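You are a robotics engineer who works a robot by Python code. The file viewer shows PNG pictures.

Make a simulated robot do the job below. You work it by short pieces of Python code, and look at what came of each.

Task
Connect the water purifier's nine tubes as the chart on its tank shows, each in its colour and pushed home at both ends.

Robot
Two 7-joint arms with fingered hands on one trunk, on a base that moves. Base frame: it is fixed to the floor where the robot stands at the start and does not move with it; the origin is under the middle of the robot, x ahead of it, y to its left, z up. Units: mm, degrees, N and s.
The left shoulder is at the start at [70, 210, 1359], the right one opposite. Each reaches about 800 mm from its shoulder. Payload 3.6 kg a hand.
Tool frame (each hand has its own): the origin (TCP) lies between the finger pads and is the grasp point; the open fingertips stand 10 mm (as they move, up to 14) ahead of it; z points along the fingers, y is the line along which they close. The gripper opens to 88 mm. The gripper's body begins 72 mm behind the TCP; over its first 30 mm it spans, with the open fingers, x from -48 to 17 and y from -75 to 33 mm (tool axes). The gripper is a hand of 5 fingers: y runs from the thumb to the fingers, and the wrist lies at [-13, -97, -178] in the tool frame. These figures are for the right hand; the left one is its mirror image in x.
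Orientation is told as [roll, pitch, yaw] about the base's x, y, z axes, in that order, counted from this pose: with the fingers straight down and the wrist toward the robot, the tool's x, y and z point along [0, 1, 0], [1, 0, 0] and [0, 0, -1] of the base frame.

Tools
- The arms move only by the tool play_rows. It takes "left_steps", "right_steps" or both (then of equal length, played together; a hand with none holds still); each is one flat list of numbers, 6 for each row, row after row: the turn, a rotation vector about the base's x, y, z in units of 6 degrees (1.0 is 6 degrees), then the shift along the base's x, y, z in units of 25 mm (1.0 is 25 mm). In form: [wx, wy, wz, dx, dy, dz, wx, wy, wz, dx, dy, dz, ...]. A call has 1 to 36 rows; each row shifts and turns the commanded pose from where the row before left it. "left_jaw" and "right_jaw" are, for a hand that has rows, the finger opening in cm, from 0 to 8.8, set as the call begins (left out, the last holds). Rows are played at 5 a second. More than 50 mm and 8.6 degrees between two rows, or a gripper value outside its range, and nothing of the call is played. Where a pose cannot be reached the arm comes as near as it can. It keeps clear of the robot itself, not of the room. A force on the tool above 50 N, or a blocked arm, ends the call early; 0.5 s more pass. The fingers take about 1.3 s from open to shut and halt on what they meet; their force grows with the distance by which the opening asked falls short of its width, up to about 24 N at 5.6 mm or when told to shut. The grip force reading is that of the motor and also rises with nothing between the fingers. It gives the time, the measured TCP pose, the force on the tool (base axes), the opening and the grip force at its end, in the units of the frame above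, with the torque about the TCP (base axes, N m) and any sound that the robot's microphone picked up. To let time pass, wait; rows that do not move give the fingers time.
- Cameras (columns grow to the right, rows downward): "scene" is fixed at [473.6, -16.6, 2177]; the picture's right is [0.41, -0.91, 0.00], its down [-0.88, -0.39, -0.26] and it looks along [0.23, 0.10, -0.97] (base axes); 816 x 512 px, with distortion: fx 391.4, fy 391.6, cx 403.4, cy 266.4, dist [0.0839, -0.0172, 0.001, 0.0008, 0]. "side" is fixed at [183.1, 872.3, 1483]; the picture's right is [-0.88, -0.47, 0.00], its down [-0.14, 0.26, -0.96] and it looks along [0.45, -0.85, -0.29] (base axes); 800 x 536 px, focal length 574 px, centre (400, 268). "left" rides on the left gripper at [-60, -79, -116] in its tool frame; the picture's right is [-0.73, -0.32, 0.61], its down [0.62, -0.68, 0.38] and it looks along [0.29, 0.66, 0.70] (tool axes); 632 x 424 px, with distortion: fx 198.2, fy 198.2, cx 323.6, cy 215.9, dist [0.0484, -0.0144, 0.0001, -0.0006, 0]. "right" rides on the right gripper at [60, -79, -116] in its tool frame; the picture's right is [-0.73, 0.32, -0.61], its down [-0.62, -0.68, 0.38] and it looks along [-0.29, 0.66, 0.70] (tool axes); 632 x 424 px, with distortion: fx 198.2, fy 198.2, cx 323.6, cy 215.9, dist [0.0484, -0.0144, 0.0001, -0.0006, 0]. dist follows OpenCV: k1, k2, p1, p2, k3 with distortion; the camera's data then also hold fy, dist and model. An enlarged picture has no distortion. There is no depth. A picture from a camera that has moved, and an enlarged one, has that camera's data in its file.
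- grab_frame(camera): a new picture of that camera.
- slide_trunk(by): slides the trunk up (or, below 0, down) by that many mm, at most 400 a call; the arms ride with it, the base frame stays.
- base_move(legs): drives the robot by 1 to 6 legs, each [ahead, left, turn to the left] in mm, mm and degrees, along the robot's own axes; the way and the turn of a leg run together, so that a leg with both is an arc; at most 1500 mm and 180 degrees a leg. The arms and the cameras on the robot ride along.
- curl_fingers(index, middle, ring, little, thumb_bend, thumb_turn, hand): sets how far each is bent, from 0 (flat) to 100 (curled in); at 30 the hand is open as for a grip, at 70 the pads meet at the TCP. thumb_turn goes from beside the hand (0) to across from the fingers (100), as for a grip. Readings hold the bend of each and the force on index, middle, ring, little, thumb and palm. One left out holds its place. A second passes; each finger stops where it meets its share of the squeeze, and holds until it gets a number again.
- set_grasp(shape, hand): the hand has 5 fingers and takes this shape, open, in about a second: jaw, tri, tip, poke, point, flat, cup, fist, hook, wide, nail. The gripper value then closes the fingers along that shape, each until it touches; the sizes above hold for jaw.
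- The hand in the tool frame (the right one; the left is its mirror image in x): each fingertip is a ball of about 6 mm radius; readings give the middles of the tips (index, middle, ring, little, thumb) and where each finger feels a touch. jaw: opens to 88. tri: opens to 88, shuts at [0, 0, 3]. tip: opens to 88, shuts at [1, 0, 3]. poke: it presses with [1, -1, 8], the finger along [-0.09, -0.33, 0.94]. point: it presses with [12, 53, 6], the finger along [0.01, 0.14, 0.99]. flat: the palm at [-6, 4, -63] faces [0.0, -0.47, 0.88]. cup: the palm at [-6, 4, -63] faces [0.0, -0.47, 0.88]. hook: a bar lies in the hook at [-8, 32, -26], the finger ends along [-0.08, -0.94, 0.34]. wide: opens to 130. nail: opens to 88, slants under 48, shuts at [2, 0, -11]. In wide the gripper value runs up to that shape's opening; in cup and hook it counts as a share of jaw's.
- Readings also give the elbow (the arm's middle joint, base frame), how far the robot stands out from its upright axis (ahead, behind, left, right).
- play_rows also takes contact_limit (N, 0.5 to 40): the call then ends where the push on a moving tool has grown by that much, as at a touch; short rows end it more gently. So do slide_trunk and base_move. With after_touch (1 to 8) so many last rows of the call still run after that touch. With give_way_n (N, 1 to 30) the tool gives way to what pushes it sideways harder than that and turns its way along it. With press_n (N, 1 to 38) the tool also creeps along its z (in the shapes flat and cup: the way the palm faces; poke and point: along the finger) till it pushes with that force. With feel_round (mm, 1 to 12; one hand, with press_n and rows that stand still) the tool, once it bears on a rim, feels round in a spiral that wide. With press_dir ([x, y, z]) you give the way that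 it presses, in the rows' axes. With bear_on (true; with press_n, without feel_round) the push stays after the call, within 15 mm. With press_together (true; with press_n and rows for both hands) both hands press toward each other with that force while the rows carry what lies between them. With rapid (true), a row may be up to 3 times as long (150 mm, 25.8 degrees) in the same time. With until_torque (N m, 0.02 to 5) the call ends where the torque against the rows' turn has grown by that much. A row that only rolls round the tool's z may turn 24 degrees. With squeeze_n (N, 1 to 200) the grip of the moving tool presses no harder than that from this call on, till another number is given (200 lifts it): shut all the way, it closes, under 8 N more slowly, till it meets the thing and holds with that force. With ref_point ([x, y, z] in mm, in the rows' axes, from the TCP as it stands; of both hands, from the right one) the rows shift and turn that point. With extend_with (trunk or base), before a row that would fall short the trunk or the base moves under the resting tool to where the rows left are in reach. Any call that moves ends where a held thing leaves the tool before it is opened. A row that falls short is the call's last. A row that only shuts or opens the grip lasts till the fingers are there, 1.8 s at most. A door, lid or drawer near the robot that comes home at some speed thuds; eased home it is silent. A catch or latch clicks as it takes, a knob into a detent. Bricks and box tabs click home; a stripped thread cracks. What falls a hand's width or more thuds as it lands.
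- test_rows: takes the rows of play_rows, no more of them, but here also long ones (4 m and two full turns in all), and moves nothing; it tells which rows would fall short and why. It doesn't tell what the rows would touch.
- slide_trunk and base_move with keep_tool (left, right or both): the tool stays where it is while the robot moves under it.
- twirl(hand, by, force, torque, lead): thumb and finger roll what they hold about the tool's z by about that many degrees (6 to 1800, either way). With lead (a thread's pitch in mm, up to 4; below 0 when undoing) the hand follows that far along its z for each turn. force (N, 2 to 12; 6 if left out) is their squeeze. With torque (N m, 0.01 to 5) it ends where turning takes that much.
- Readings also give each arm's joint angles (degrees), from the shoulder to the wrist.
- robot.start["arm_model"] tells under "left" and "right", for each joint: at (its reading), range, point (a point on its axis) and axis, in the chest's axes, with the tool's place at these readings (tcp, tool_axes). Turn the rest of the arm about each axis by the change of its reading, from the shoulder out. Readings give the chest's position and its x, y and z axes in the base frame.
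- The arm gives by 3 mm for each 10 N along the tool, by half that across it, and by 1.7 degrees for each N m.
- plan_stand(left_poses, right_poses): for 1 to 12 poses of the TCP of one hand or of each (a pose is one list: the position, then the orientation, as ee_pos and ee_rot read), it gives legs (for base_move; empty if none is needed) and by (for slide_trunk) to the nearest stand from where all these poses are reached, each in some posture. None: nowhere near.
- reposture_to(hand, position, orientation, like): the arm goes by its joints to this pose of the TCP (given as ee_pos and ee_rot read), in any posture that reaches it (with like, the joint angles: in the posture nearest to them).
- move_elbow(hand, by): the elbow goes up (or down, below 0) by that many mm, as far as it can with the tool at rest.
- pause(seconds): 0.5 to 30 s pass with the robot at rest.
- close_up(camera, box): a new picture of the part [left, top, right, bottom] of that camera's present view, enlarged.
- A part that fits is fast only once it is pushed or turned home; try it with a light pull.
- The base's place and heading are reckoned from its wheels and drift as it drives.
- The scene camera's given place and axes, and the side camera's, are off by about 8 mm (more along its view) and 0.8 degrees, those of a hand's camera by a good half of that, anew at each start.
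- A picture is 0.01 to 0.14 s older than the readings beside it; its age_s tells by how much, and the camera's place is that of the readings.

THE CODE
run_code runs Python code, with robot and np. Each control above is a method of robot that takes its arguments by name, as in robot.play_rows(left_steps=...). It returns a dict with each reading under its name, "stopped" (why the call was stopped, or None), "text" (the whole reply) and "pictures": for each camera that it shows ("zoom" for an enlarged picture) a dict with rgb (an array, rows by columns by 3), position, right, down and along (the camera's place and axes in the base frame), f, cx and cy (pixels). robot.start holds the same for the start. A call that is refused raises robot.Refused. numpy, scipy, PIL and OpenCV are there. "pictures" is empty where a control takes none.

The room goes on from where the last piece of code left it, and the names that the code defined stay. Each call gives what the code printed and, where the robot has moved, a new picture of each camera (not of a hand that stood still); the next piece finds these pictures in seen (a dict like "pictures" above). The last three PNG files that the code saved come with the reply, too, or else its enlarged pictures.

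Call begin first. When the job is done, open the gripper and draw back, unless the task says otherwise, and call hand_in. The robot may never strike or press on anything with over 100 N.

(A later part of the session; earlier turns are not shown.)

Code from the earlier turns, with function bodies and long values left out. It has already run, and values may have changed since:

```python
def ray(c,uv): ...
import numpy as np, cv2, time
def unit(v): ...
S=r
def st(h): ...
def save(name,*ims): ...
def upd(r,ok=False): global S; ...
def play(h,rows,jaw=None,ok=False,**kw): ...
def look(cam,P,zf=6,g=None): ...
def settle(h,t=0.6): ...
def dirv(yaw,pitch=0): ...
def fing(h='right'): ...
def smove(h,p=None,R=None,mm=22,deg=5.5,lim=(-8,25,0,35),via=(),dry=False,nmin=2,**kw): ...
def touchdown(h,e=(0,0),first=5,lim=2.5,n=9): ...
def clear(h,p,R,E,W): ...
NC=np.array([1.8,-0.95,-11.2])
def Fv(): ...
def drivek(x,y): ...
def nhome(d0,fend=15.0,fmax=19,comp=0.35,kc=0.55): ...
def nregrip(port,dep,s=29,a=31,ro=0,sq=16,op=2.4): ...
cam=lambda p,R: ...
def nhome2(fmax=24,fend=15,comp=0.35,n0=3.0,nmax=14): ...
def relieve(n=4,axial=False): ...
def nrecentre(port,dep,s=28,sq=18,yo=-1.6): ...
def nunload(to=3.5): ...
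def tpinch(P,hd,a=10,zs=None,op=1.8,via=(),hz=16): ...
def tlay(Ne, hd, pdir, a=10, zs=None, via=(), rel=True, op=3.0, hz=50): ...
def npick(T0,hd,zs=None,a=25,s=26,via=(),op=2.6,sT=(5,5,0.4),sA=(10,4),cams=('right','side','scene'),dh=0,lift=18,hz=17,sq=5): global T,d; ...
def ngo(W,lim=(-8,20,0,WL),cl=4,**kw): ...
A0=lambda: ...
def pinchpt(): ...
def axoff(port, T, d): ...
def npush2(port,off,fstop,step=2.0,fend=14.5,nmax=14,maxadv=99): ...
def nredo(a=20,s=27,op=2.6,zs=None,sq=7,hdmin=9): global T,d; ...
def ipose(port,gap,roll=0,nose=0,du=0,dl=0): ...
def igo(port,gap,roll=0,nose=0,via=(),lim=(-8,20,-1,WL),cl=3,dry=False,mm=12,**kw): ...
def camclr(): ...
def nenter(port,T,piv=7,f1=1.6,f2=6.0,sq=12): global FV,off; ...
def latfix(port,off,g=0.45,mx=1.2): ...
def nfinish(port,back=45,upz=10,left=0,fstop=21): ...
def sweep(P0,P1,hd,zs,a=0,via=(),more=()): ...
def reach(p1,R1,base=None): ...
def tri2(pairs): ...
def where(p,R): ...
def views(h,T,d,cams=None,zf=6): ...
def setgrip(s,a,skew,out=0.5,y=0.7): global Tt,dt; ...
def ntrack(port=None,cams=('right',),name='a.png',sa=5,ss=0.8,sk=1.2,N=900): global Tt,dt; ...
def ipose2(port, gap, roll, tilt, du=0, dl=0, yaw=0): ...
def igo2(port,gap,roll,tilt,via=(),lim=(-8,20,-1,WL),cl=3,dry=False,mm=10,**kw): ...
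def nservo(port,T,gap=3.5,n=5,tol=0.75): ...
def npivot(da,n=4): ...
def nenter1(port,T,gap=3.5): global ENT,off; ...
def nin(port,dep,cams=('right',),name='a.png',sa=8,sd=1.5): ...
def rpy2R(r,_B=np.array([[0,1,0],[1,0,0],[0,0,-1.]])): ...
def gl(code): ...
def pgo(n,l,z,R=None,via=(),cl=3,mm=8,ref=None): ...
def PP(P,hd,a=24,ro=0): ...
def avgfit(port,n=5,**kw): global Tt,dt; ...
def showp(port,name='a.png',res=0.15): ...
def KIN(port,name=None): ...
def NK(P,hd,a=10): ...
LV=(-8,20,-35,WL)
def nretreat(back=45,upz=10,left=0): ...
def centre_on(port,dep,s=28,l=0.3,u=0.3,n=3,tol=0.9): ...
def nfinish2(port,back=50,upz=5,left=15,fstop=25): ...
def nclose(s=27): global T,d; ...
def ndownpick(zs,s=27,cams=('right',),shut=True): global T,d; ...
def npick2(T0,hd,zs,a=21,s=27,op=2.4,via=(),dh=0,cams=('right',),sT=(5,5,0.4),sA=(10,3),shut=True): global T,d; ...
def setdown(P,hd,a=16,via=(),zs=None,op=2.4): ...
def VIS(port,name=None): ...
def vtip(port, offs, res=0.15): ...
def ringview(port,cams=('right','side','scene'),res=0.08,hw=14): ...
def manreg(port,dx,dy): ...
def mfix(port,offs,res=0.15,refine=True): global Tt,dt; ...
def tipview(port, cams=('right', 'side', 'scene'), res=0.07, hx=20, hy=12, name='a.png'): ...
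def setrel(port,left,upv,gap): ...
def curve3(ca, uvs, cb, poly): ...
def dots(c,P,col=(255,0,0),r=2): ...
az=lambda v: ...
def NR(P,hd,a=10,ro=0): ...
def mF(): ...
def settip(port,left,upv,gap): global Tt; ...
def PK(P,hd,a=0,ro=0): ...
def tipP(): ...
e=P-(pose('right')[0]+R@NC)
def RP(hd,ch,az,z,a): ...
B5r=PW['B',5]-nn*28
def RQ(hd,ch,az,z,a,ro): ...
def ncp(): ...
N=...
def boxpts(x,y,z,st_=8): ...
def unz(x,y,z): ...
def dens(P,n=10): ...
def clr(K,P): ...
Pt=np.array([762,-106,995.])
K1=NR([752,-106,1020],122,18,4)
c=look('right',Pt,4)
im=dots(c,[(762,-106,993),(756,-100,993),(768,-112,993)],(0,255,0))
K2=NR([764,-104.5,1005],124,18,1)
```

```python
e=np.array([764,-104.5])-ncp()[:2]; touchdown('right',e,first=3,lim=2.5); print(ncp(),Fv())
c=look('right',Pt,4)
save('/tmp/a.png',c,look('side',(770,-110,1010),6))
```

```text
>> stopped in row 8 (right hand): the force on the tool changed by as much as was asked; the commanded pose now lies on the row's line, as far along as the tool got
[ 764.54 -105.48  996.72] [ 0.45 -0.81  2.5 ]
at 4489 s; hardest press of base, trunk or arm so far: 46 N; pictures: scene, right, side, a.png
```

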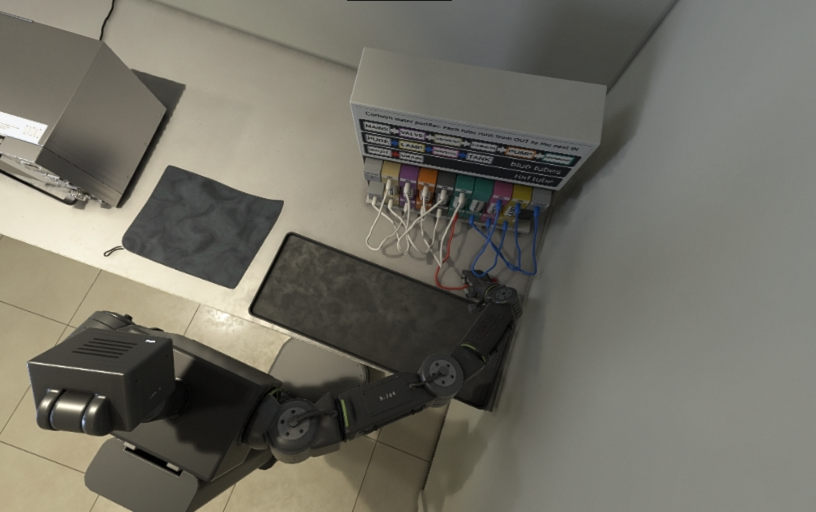

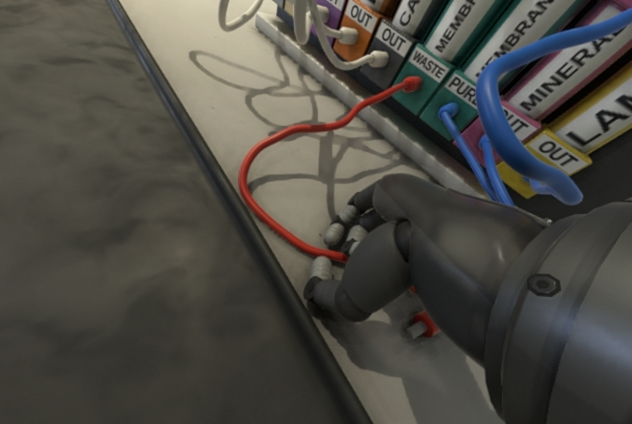

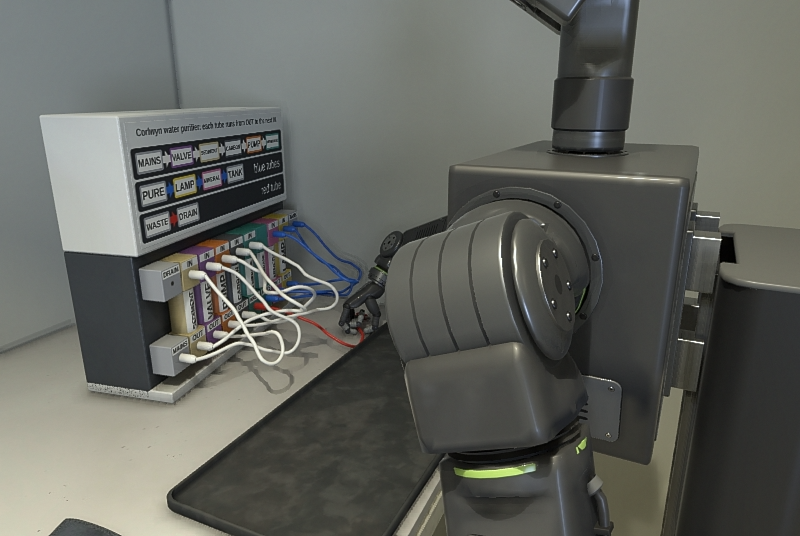

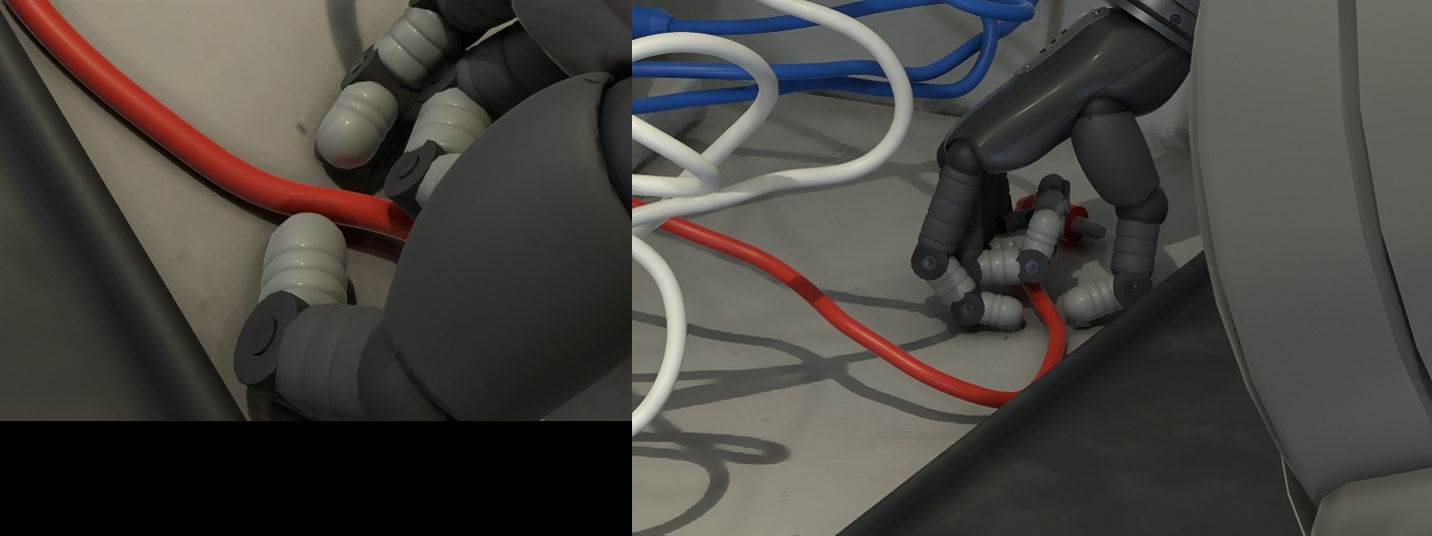

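```python
play('right',[[0]*6]*6,0,squeeze_n=5.5,press_n=3,press_dir=[0,0,-1]); fing(); print(ncp())
play('right',[[0,0,0,0,0.04,0.12]]*3+[[0,0,0,-0.1,0.2,0.16]]*5,contact_limit=6,ok=True); settle('right',0.4); fing(); print(ncp(),Fv())
N=ncp()
save('/tmp/a.png',look('right',N,4),look('side',N,6))
```

```text
tips [[2.9, 6.0, -10.3], [-7.4, -2.0, -48.2], [2.1, -9.8, -11.1]] touch [[-2.0, 7.1, -5.2], [-0.5, -5.0, -5.2]] f [0.5, 0.0, 0.0, 0.0, 2.2, 0.1] open 1.8 grip 5.3 t 4491.9
[ 764.54 -105.88  997.02]
Traceback (most recent call last):
  File "code742", line 2, in <module>
    play('right',[[0,0,0,0,0.04,0.12]]*3+[[0,0,0,-0.1,0.2,0.16]]*5,contact_limit=6,ok=True); settle('right',0.4); fing(); print(ncp(),Fv())
                                                                                             ~~~~~~^^^^^^^^^^^^^
  File "code19", line 46, in settle
    def settle(h,t=0.6): upd(robot.pause(seconds=t))
                             ~~~~~~~~~~~^^^^^^^^^^^
Refused: 0.4 is not a number from 0.5 to 30
at 4494 s; hardest press of base, trunk or arm so far: 46 N; pictures: scene, right, side
```

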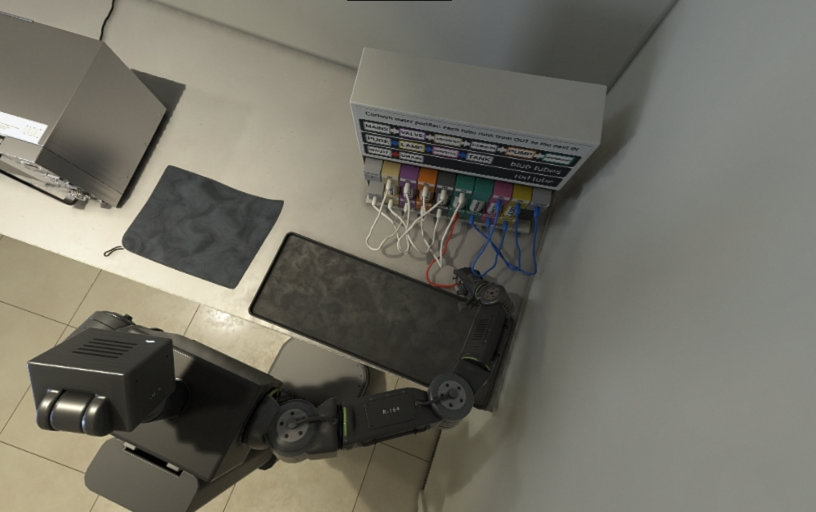

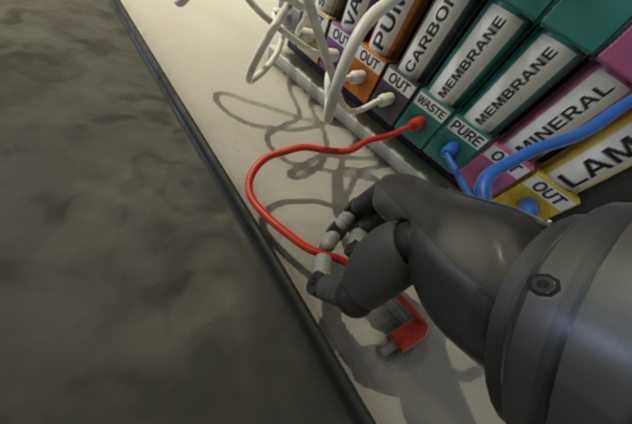

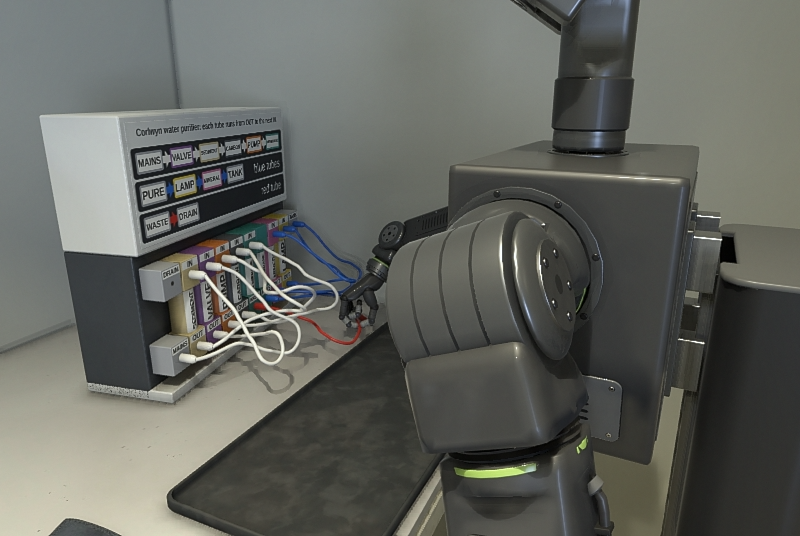

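```python
fing(); print(ncp(),S['chest position'])
KS=[NR((725,-70,1060),105,16,0),NR((700,-60,1110),75,12,0),NR((682,-45,1150),45,8,0),NR((672,-30,1155),25,5,0)]
for K in KS: print(np.linalg.norm(K[0]+K[1]@NC-B5r).round(),reach(*K),'|',reach(*K,[217,330,0,1400]),'|',reach(*K,[180,380,0,1400]))
smove('right',*KS[-1],via=KS[:-1],mm=11,dry=True)
```

```text
tips [[2.4, 5.4, -8.8], [-6.6, -2.9, -45.3], [1.8, -9.9, -10.9]] touch [] f [0.0, 0.0, 0.1, 0.0, 0.1, 0.0] open 0.0 grip 3.4 t 4494.4
[ 750.62  -76.35 1024.83] [216.7, 330.4, 1354.7]
208.0 mg 46 q [78, 75, -101, 86, 116, -34, -18] E [378, -174, 1327] | mg 47 q [51, 74, -75, 83, 112, -34, -21] E [381, -167, 1335] | mg 39 q [58, 66, -78, 62, 125, -42, -37] E [381, -99, 1325]
235.0 mg 32 q [81, 85, -96, 112, 59, -44, 59] E [331, -187, 1342] | mg 34 q [69, 85, -92, 110, 51, -37, 64] E [342, -183, 1378] | mg 48 q [75, 81, -96, 95, 67, -33, 47] E [326, -128, 1376]
260.0 mg 20 q [-31, 127, 6, 124, 53, -51, 122] E [399, -129, 1498] | mg 21 q [-40, 123, 7, 123, 44, -52, 128] E [419, -135, 1513] | mg 24 q [-42, 122, 8, 111, 49, -43, 116] E [383, -89, 1504]
270.0 mg 13 q [-39, 132, 18, 124, 66, -68, 136] E [433, -108, 1501] | mg 15 q [-46, 132, 16, 123, 59, -65, 143] E [460, -103, 1527] | mg 18 q [-48, 127, 18, 112, 60, -62, 130] E [411, -71, 1506]
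rows 21 clear [ 28.97  94.16 154.23  55.  ] margin 1 [ 130.58   59.91 -146.    123.23   61.11  -80.    129.12] [ 419.52 -142.91 1444.68] every row is in reach
at 4495 s; hardest press of base, trunk or arm so far: 46 N; pictures: scene, side
```

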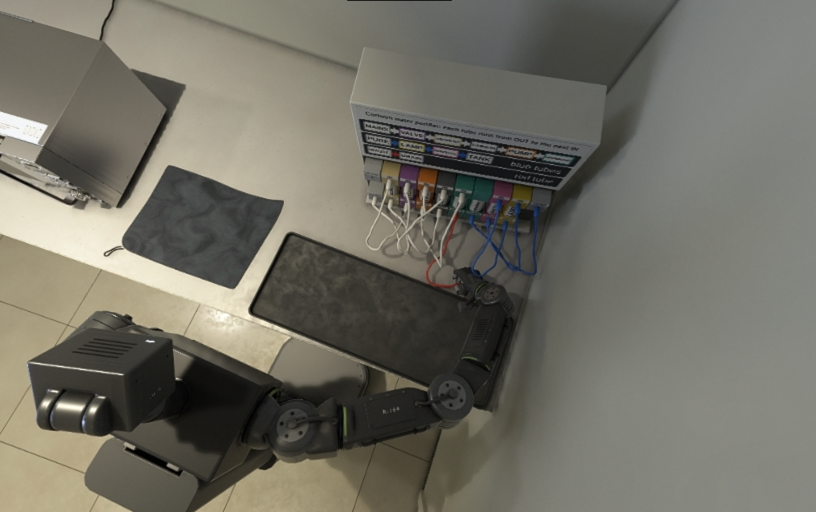

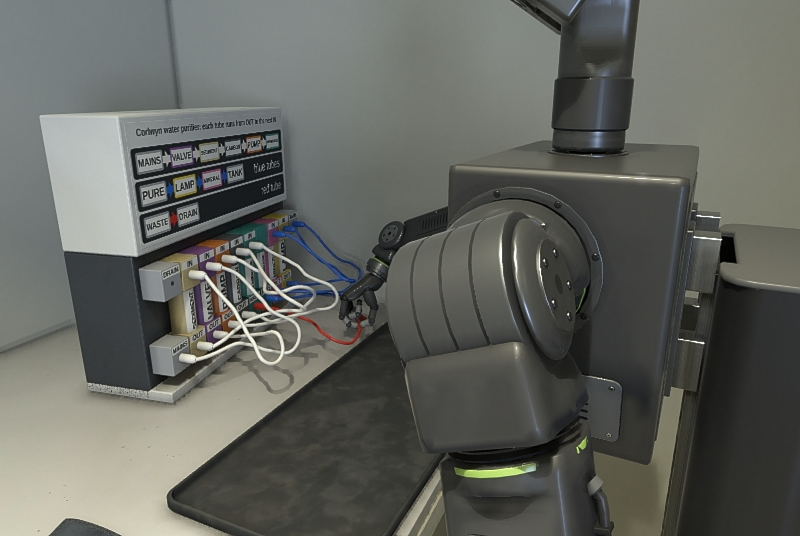

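```python
smove('right',*KS[0],mm=9,contact_limit=3,lim=LV)
upd(robot.slide_trunk(by=45,keep_tool='right')); drivek(190,375)
smove('right',*KS[1],mm=9,contact_limit=3,lim=LV); settle('right',0.8); fing(); N=ncp(); print(N,Fv())
save('/tmp/a.png',look('right',N,2),look('scene',N+[0,-30,-60],4))
```

```text
base [188.4, 378.1, -1.4]
right t 4501.5 p [726.3, -68.5, 1047.0] rot [16.1, -0.1, 15.2] F [-0.2, 0.4, -0.5] M [0.0, 0.01, 0.01] open 0.3 grip 2.8 
   q [67.7, 66.5, -94.1, 64.3, 133.3, -38.2, -40.1] elbow [387.6, -103.7, 1339.7]
  tips [[2.4, 5.4, -8.8], [-6.6, -2.9, -45.3], [1.8, -9.9, -10.9]] touch [] f [0.0, 0.0, 0.0, 0.1, 0.0, 0.0] open 0.3 grip 2.9 t 4505.7
[ 700.84  -59.8  1109.83] [ 0.03  0.17 -0.47]
at 4506 s; hardest press of base, trunk or arm so far: 46 N; pictures: scene, right, left, side, a.png
```

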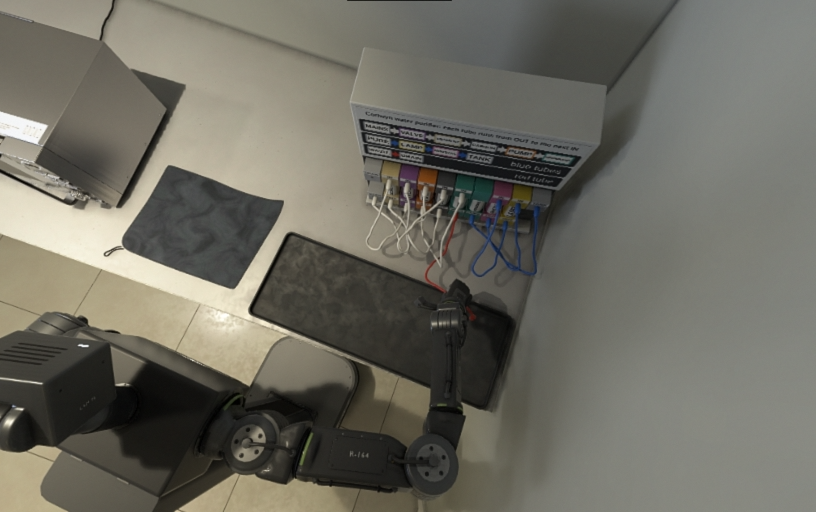

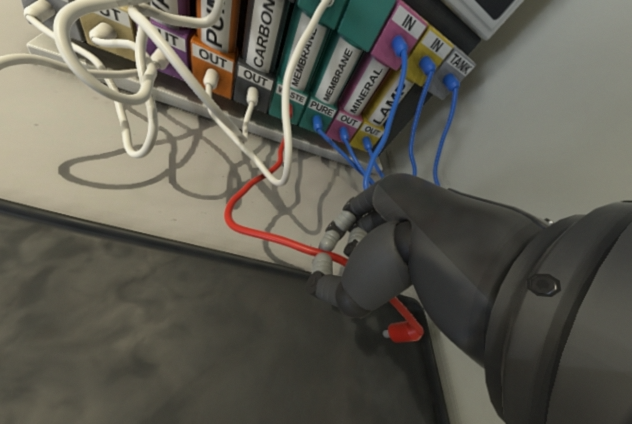

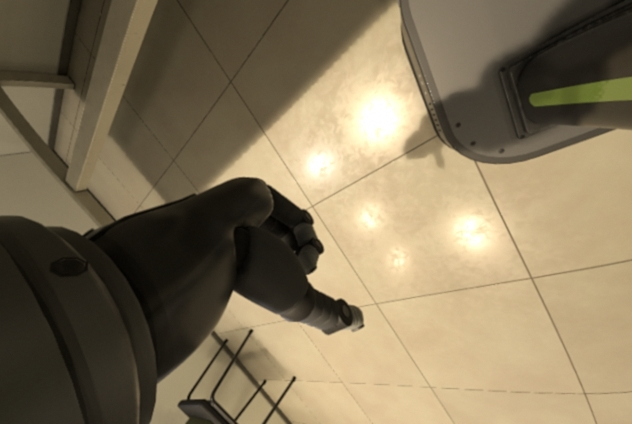

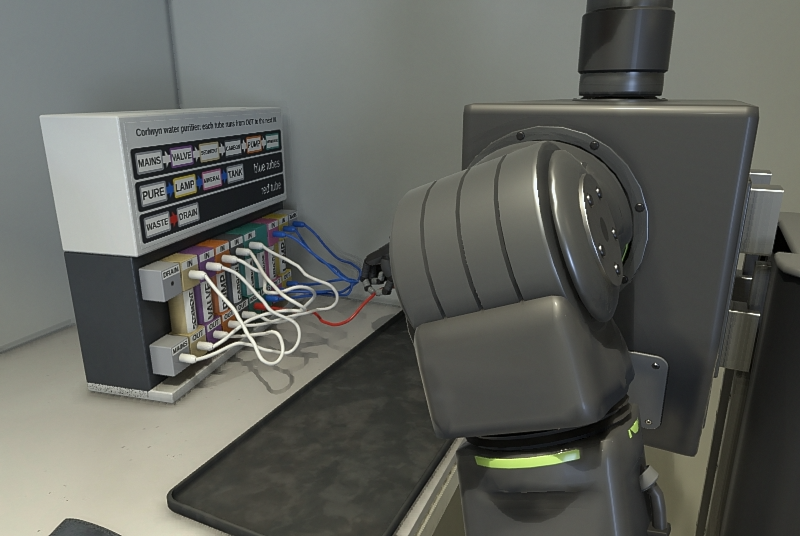

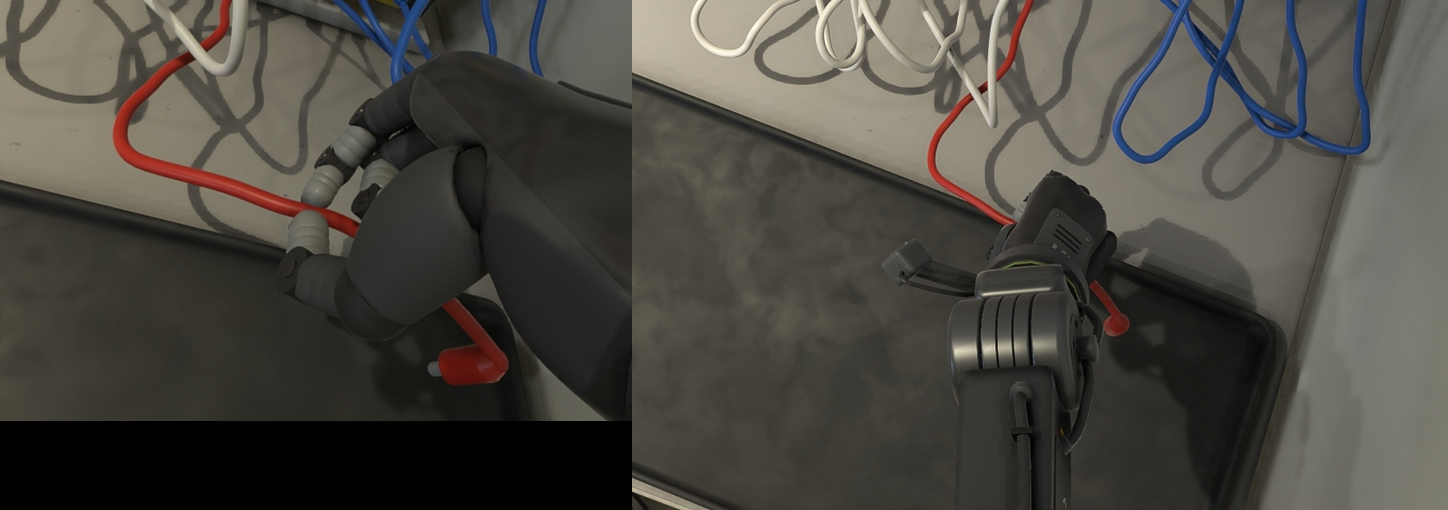

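```python
def RC(hd,ch,az,z,a,ro=0): return NR([*(B5r+dirv(az)*np.sqrt(ch**2-(z-B5r[2])**2))[:2],z],hd,a,ro)
for hd,az,a in ((30,190,10),(22,186,10),(15,183,10),(15,183,20),(22,186,20),(22,186,0)):
    K=RC(hd,268,az,1070,a); print(hd,az,a,reach(*K),'|',reach(*K,[150,420,0,1400]),'|',reach(*K,[190,440,0,1400]))
KS=[RC(52,245,192,1090,10),RC(28,258,188,1075,10)]
smove('right',*KS[-1],via=KS[:-1],mm=9,dry=True)
```

```text
30 190 10 mg 16 q [90, 73, -122, 110, 35, -65, 123] E [363, -126, 1383] | mg 24 q [88, 72, -119, 97, 40, -57, 115] E [338, -75, 1382] | mg 25 q [87, 81, -118, 103, 36, -56, 113] E [335, -69, 1382]
22 186 10 mg 11 q [98, 66, -133, 111, 39, -70, 136] E [395, -112, 1399] | mg 17 q [90, 69, -122, 99, 41, -64, 125] E [356, -67, 1385] | mg 17 q [90, 77, -122, 106, 37, -64, 124] E [354, -64, 1385]
15 183 10 mg 7 q [103, 59, -140, 111, 45, -73, 147] E [425, -94, 1416] | mg 14 q [98, 63, -133, 100, 46, -67, 136] E [381, -53, 1402] | mg 11 q [93, 73, -126, 107, 40, -70, 133] E [373, -57, 1389]
15 183 20 mg 9 q [94, 67, -131, 115, 31, -72, 153] E [393, -113, 1391] | mg 17 q [94, 68, -129, 104, 35, -64, 145] E [357, -66, 1391] | mg 16 q [85, 78, -119, 110, 29, -65, 141] E [347, -65, 1378]
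22 186 20 mg 15 q [94, 71, -130, 114, 28, -66, 144] E [369, -124, 1388] | mg 23 q [84, 74, -116, 103, 31, -58, 133] E [330, -77, 1375] | mg 24 q [78, 82, -111, 108, 28, -57, 132] E [327, -70, 1375]
22 186 0 mg 7 q [104, 58, -140, 107, 50, -72, 131] E [428, -91, 1420] | mg 13 q [98, 61, -132, 95, 52, -68, 119] E [389, -49, 1404] | mg 11 q [101, 69, -136, 102, 47, -68, 119] E [390, -50, 1405]
rows 11 clear [ 76.17 146.   223.1  114.31] margin 11 [  77.39   72.11 -105.93  109.53   34.94  -70.31  121.46] [ 365.94 -122.9  1364.39] every row is in reach
at 4507 s; hardest press of base, trunk or arm so far: 46 N; pictures: scene, side
```

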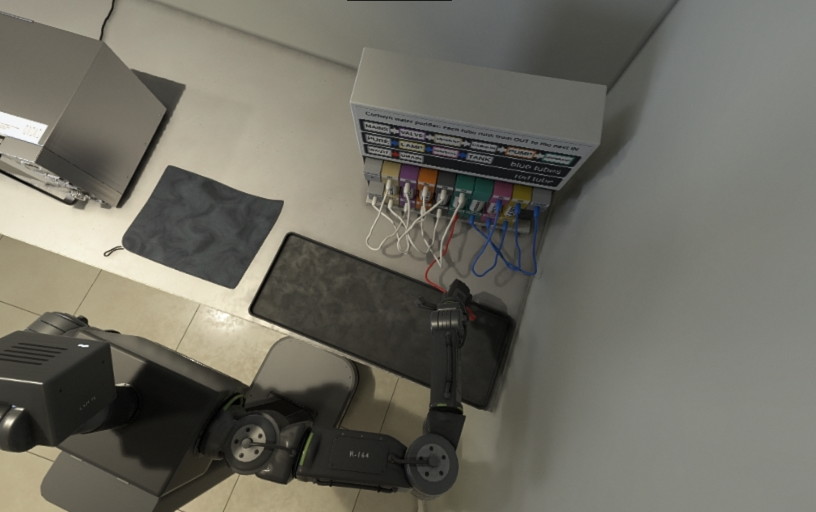

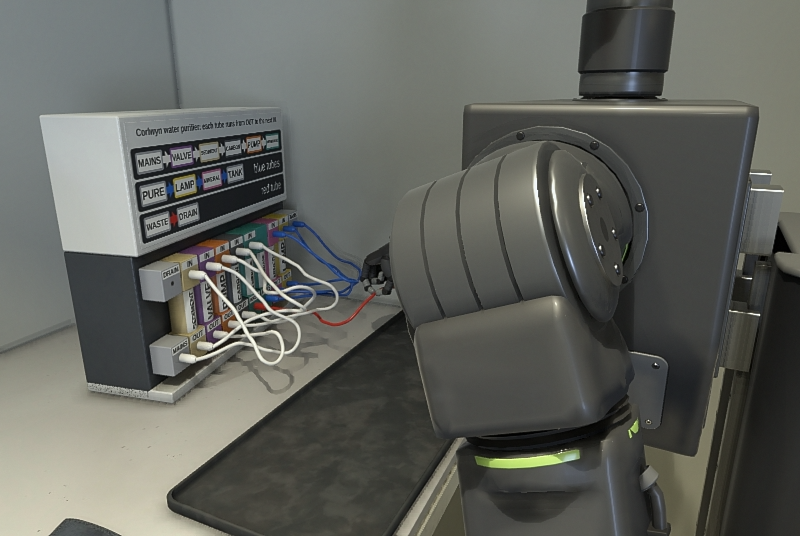

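```python
drivek(150,420)
KS=[RC(52,245,193,1095,12),RC(24,258,189,1078,16)]
smove('right',*KS[-1],via=KS[:-1],mm=9,contact_limit=2.5,lim=LV,ok=True); Fb=mF(); fing(); N=ncp(); print(N,np.linalg.norm(N-B5r),Fb)
save('/tmp/a.png',look('right',N,1.6),look('scene',N+[0,-30,-60],4))
```

```text
base [153.3, 418.1, -1.1]
right t 4509.4 p [700.3, -60.0, 1099.2] rot [12.0, 0.0, -15.0] F [-0.3, -0.4, 0.3] M [-0.02, 0.01, -0.02] open 0.2 grip 2.3 
   q [87.2, 73.6, -110.6, 81.3, 85.2, -28.5, 30.6] elbow [323.2, -85.1, 1383.3]
  tips [[2.4, 5.4, -8.8], [-6.6, -2.9, -45.3], [1.8, -9.9, -10.9]] touch [] f [0.0, 0.0, 0.1, 0.0, 0.0, 0.0] open 0.3 grip 3.3 t 4513.9
[ 669.78  -46.16 1076.86] 257.09196410760734 [-0.55 -0.01 -0.11]
at 4514 s; hardest press of base, trunk or arm so far: 46 N; pictures: scene, right, left, side, a.png
```

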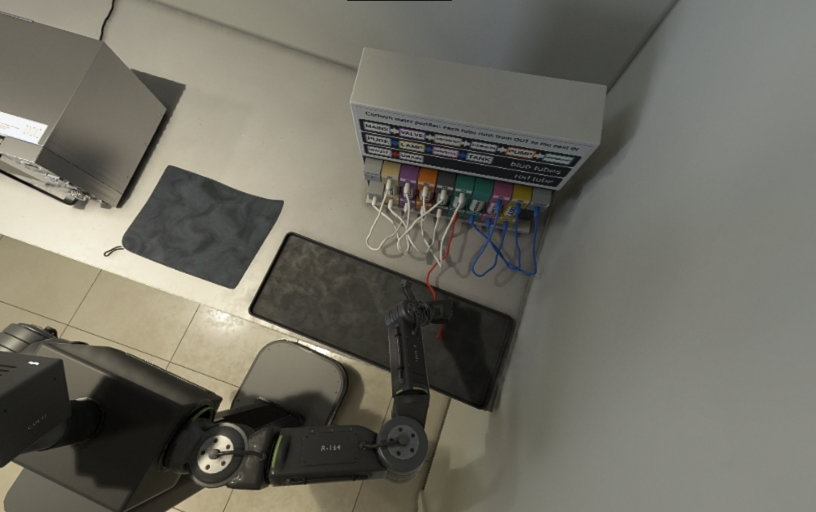

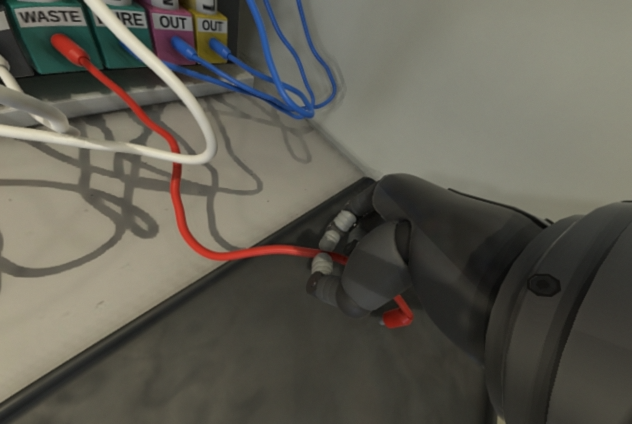

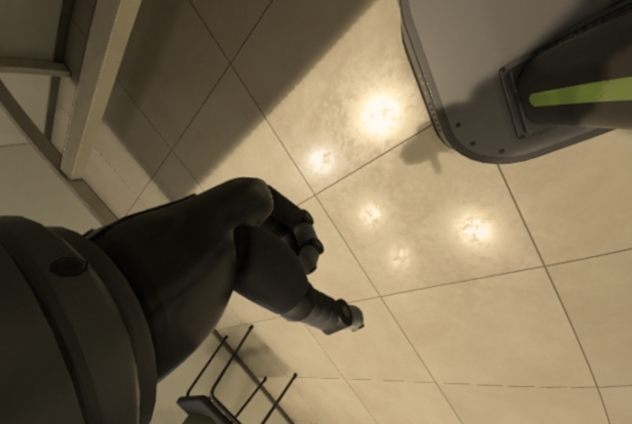

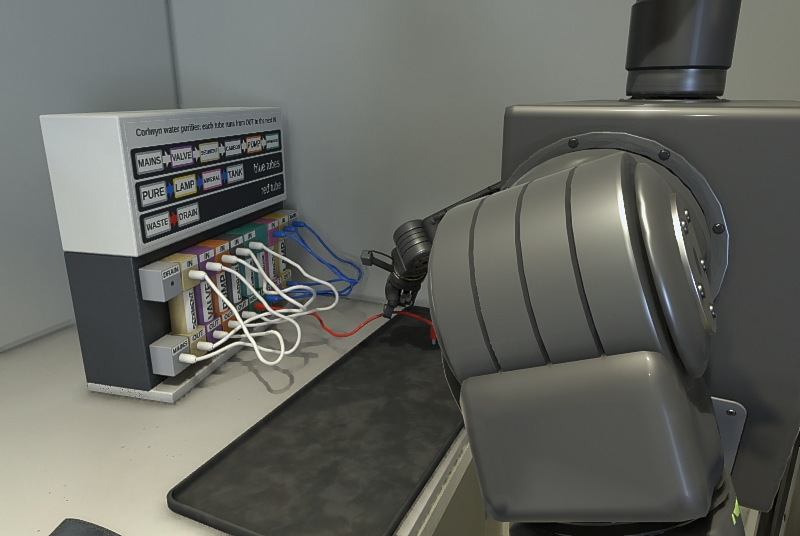

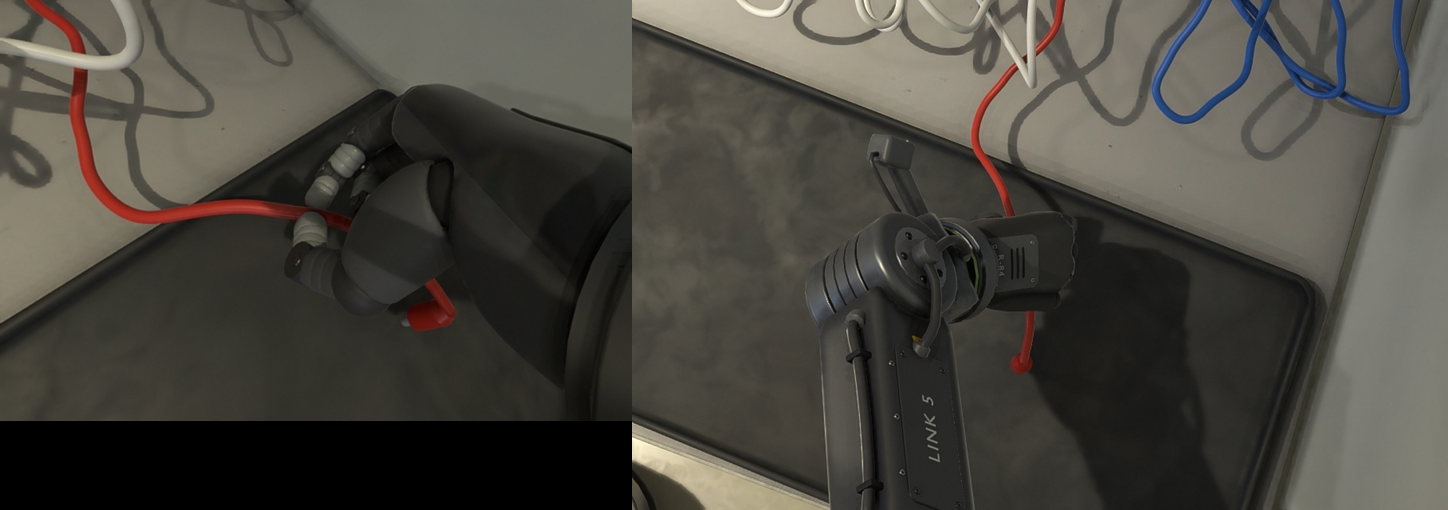

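```python
Fb=mF(); stp=5
for i in range(14):
    u=unit(ncp()-B5r) if 'unit' in globals() else (ncp()-B5r)/np.linalg.norm(ncp()-B5r)
    v=u*stp
    r=play('right',[[0,0,0,*(v/50)]]*2,ok=True,contact_limit=2.5)
    F=mF(); N=ncp(); f=-(F-Fb)@u; print(i,'chord %.1f'%np.linalg.norm(N-B5r),'pull %.2f'%f,S['right_grasp_force'],r.get('stopped'))
    if f>0.35: stp=2.5
    if f>0.9: stp=1.5
    if f>1.9 or np.linalg.norm(N-B5r)>300: break
save('/tmp/a.png',look('right',N,1.6),look('scene',N+[0,-30,-60],4))
```

```text
0 chord 261.4 pull 0.04 3.2 None
1 chord 268.6 pull -0.01 2.9 None
2 chord 272.7 pull -0.02 3.2 None
3 chord 277.0 pull 0.25 2.9 None
4 chord 282.7 pull 0.74 2.8 None
5 chord 284.7 pull 1.04 2.8 None
6 chord 285.6 pull 1.11 3.0 None
7 chord 286.9 pull 1.09 3.2 None
8 chord 289.2 pull 1.66 3.1 None
9 chord 289.8 pull 1.82 2.5 None
10 chord 290.7 pull 2.55 5.4 None
at 4537 s; hardest press of base, trunk or arm so far: 46 N; pictures: scene, right, side, a.png
```

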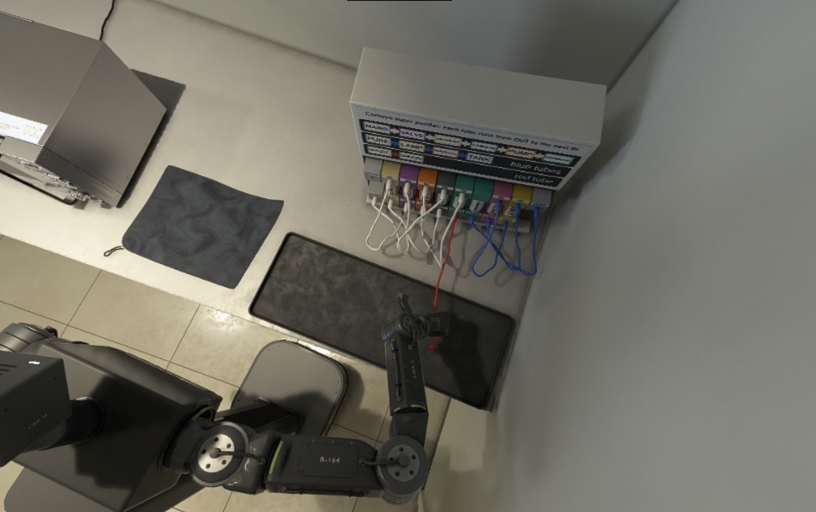

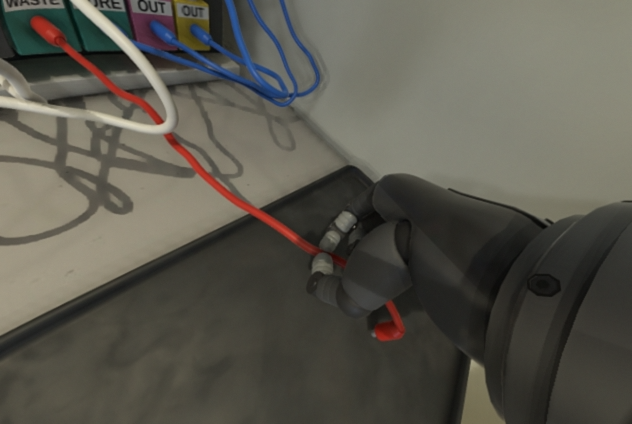

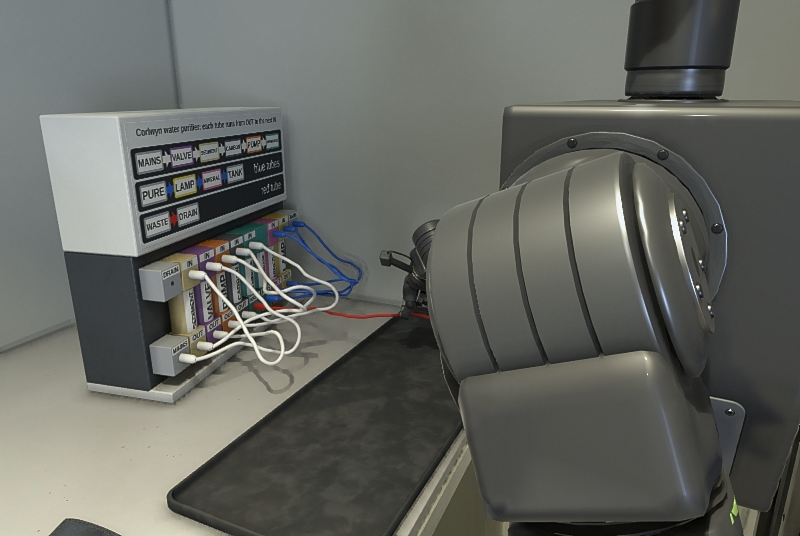

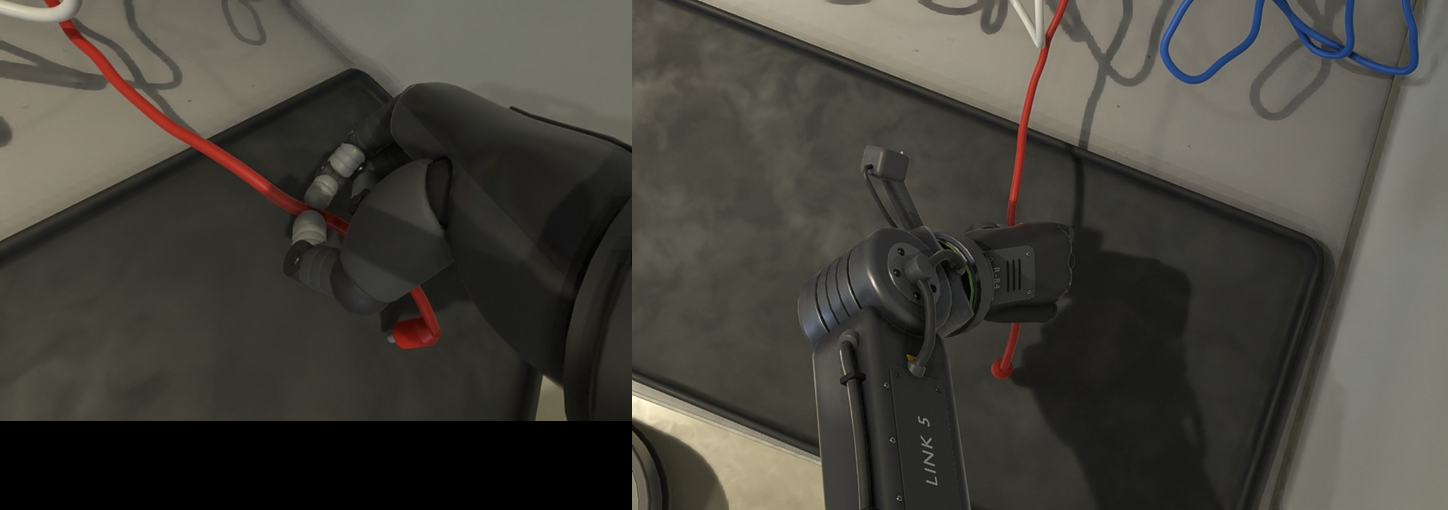

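```python
settle('right',6); print(-(mF()-Fb)@u)
smove('right',*RC(20,280,187,1074,14),mm=5,contact_limit=3,lim=LV,ok=True); settle('right',1.5); N=ncp(); print(N,Fv()-Fb)
Pg=N+dirv(197)*95+[0,0,-35]
cA=look('right',Pg,4); cB=look('scene',Pg,6)
save('/tmp/a.png',cA,cB)
```

```text
2.2843495776676024
[ 644.27  -38.88 1074.2 ] [0.38 0.28 0.05]
at 4547 s; hardest press of base, trunk or arm so far: 46 N; pictures: scene, right, side, a.png
```

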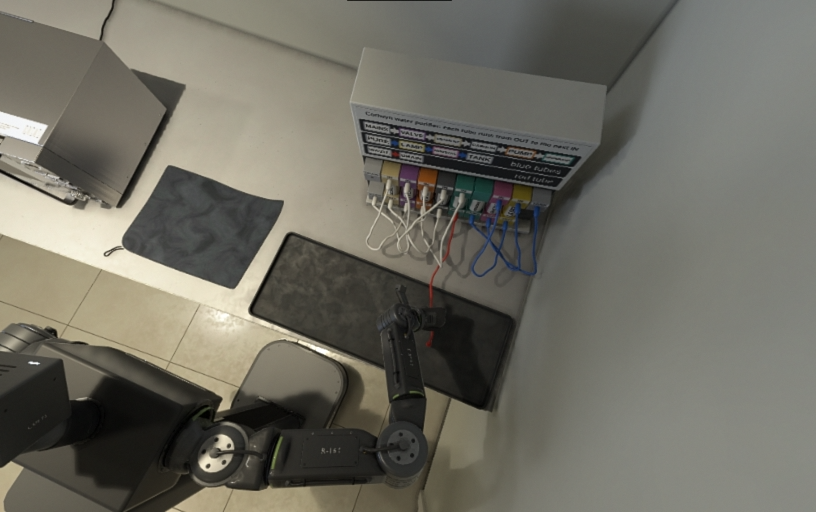

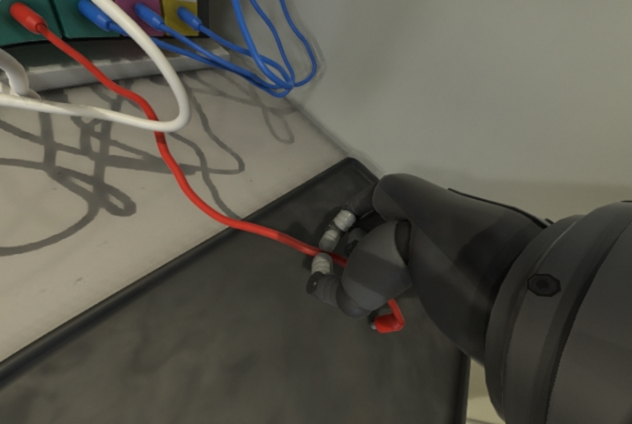

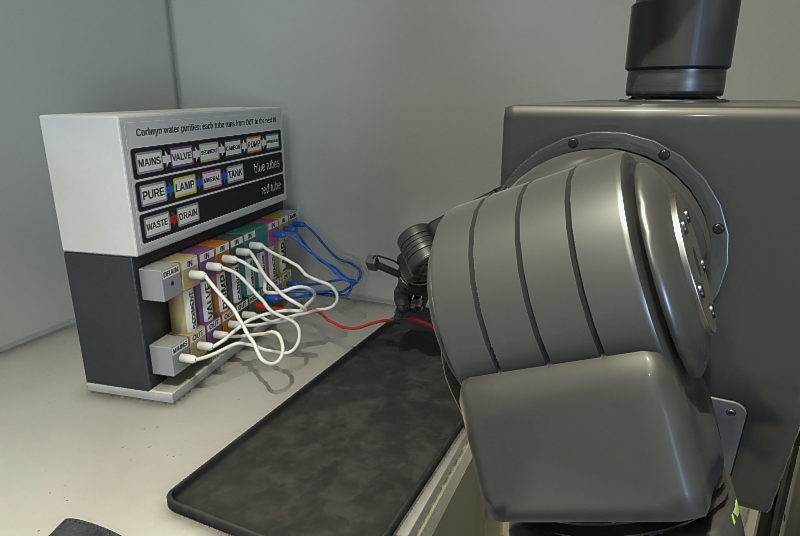

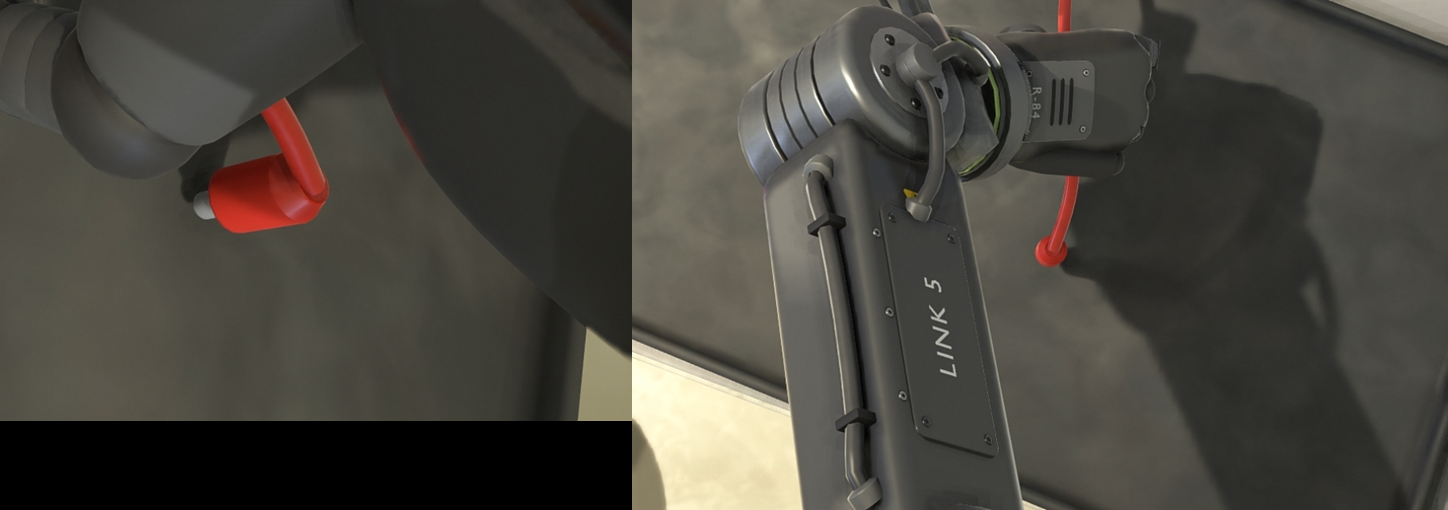

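```python
Rt,e=tri2([(cA,(316,190)),(cB,(1052-632,248))]); print('root',Rt,e)
o,v=ray(cA,(199,205)); v=unit(v); ts=np.linspace(100,400,601); X=o+ts[:,None]*v; dd=np.linalg.norm(X-Rt,axis=1); print([X[i].round(1) for i in np.where(np.diff(np.sign(dd-41)))[0]], dd.min())
for hd in (150,165,180,190):
  for P in ((585,-60),(590,-20),(600,30)):
    K=NR([*P,1001],hd,21,0); print(hd,P,'wall %.0f'%clear('right',*K,K[0]+[-300,100,300],K[0]+K[1]@[-13,-97,-178])[3],reach(*K,[100,330,0,1360]),'|',reach(*K,[100,400,0,1360]))
```

```text
root [ 558.1   -69.48 1042.14] 1.4124170854664688
[array([ 583.3,  -38.7, 1053.2]), array([ 558.7,  -69.2, 1001.4])] 25.06307719416391
150 (585, -60) wall 62 mg 12 q [75, 56, -112, 52, 152, -68, -82] E [355, -120, 1299] | none
150 (590, -20) wall 102 mg 18 q [74, 57, -107, 60, 146, -63, -75] E [353, -121, 1298] | mg 6 q [74, 52, -116, 39, 158, -75, -88] E [370, -35, 1291]
150 (600, 30) wall 151 mg 22 q [71, 55, -101, 66, 139, -59, -66] E [359, -114, 1290] | mg 13 q [74, 54, -110, 51, 150, -68, -79] E [365, -41, 1295]
165 (585, -60) wall 68 mg 1 q [79, 46, -127, 39, 161, -80, -97] E [393, -85, 1298] | none
165 (590, -20) wall 108 mg 8 q [80, 47, -123, 49, 156, -73, -91] E [391, -90, 1305] | none
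165 (600, 30) wall 157 mg 13 q [79, 46, -118, 56, 151, -68, -83] E [396, -83, 1304] | mg 1 q [78, 43, -125, 37, 160, -80, -95] E [402, -3, 1293]
180 (585, -60) wall 82 none | none
180 (590, -20) wall 122 none | none
180 (600, 30) wall 172 mg 3 q [82, 37, -130, 45, 159, -78, -98] E [426, -45, 1306] | none
190 (585, -60) wall 96 none | none
190 (590, -20) wall 135 none | none
190 (600, 30) wall 185 none | none
at 4547 s; hardest press of base, trunk or arm so far: 46 N; pictures: none, as the robot has not moved
```

```python
K1=RC(20,282,178,1073,14); K2=RC(19,283,169,1073,14); print(reach(*K2))
smove('right',*K2,via=[K1],mm=8,contact_limit=2.5,lim=LV,ok=True); settle('right',2.0); N=ncp(); print(N,Fv()-Fb)
Pg=N+(Rt-[644.3,-38.9,1074.2])
cA=look('right',Pg,4); cB=look('scene',Pg,4)
save('/tmp/a.png',cA,cB)
```

```text
mg 10 q [99, 56, -135, 109, 42, -71, 148] E [400, -44, 1409]
[ 645.34   47.83 1072.9 ] [0.71 0.02 0.06]
at 4553 s; hardest press of base, trunk or arm so far: 46 N; pictures: scene, right, side, a.png
```

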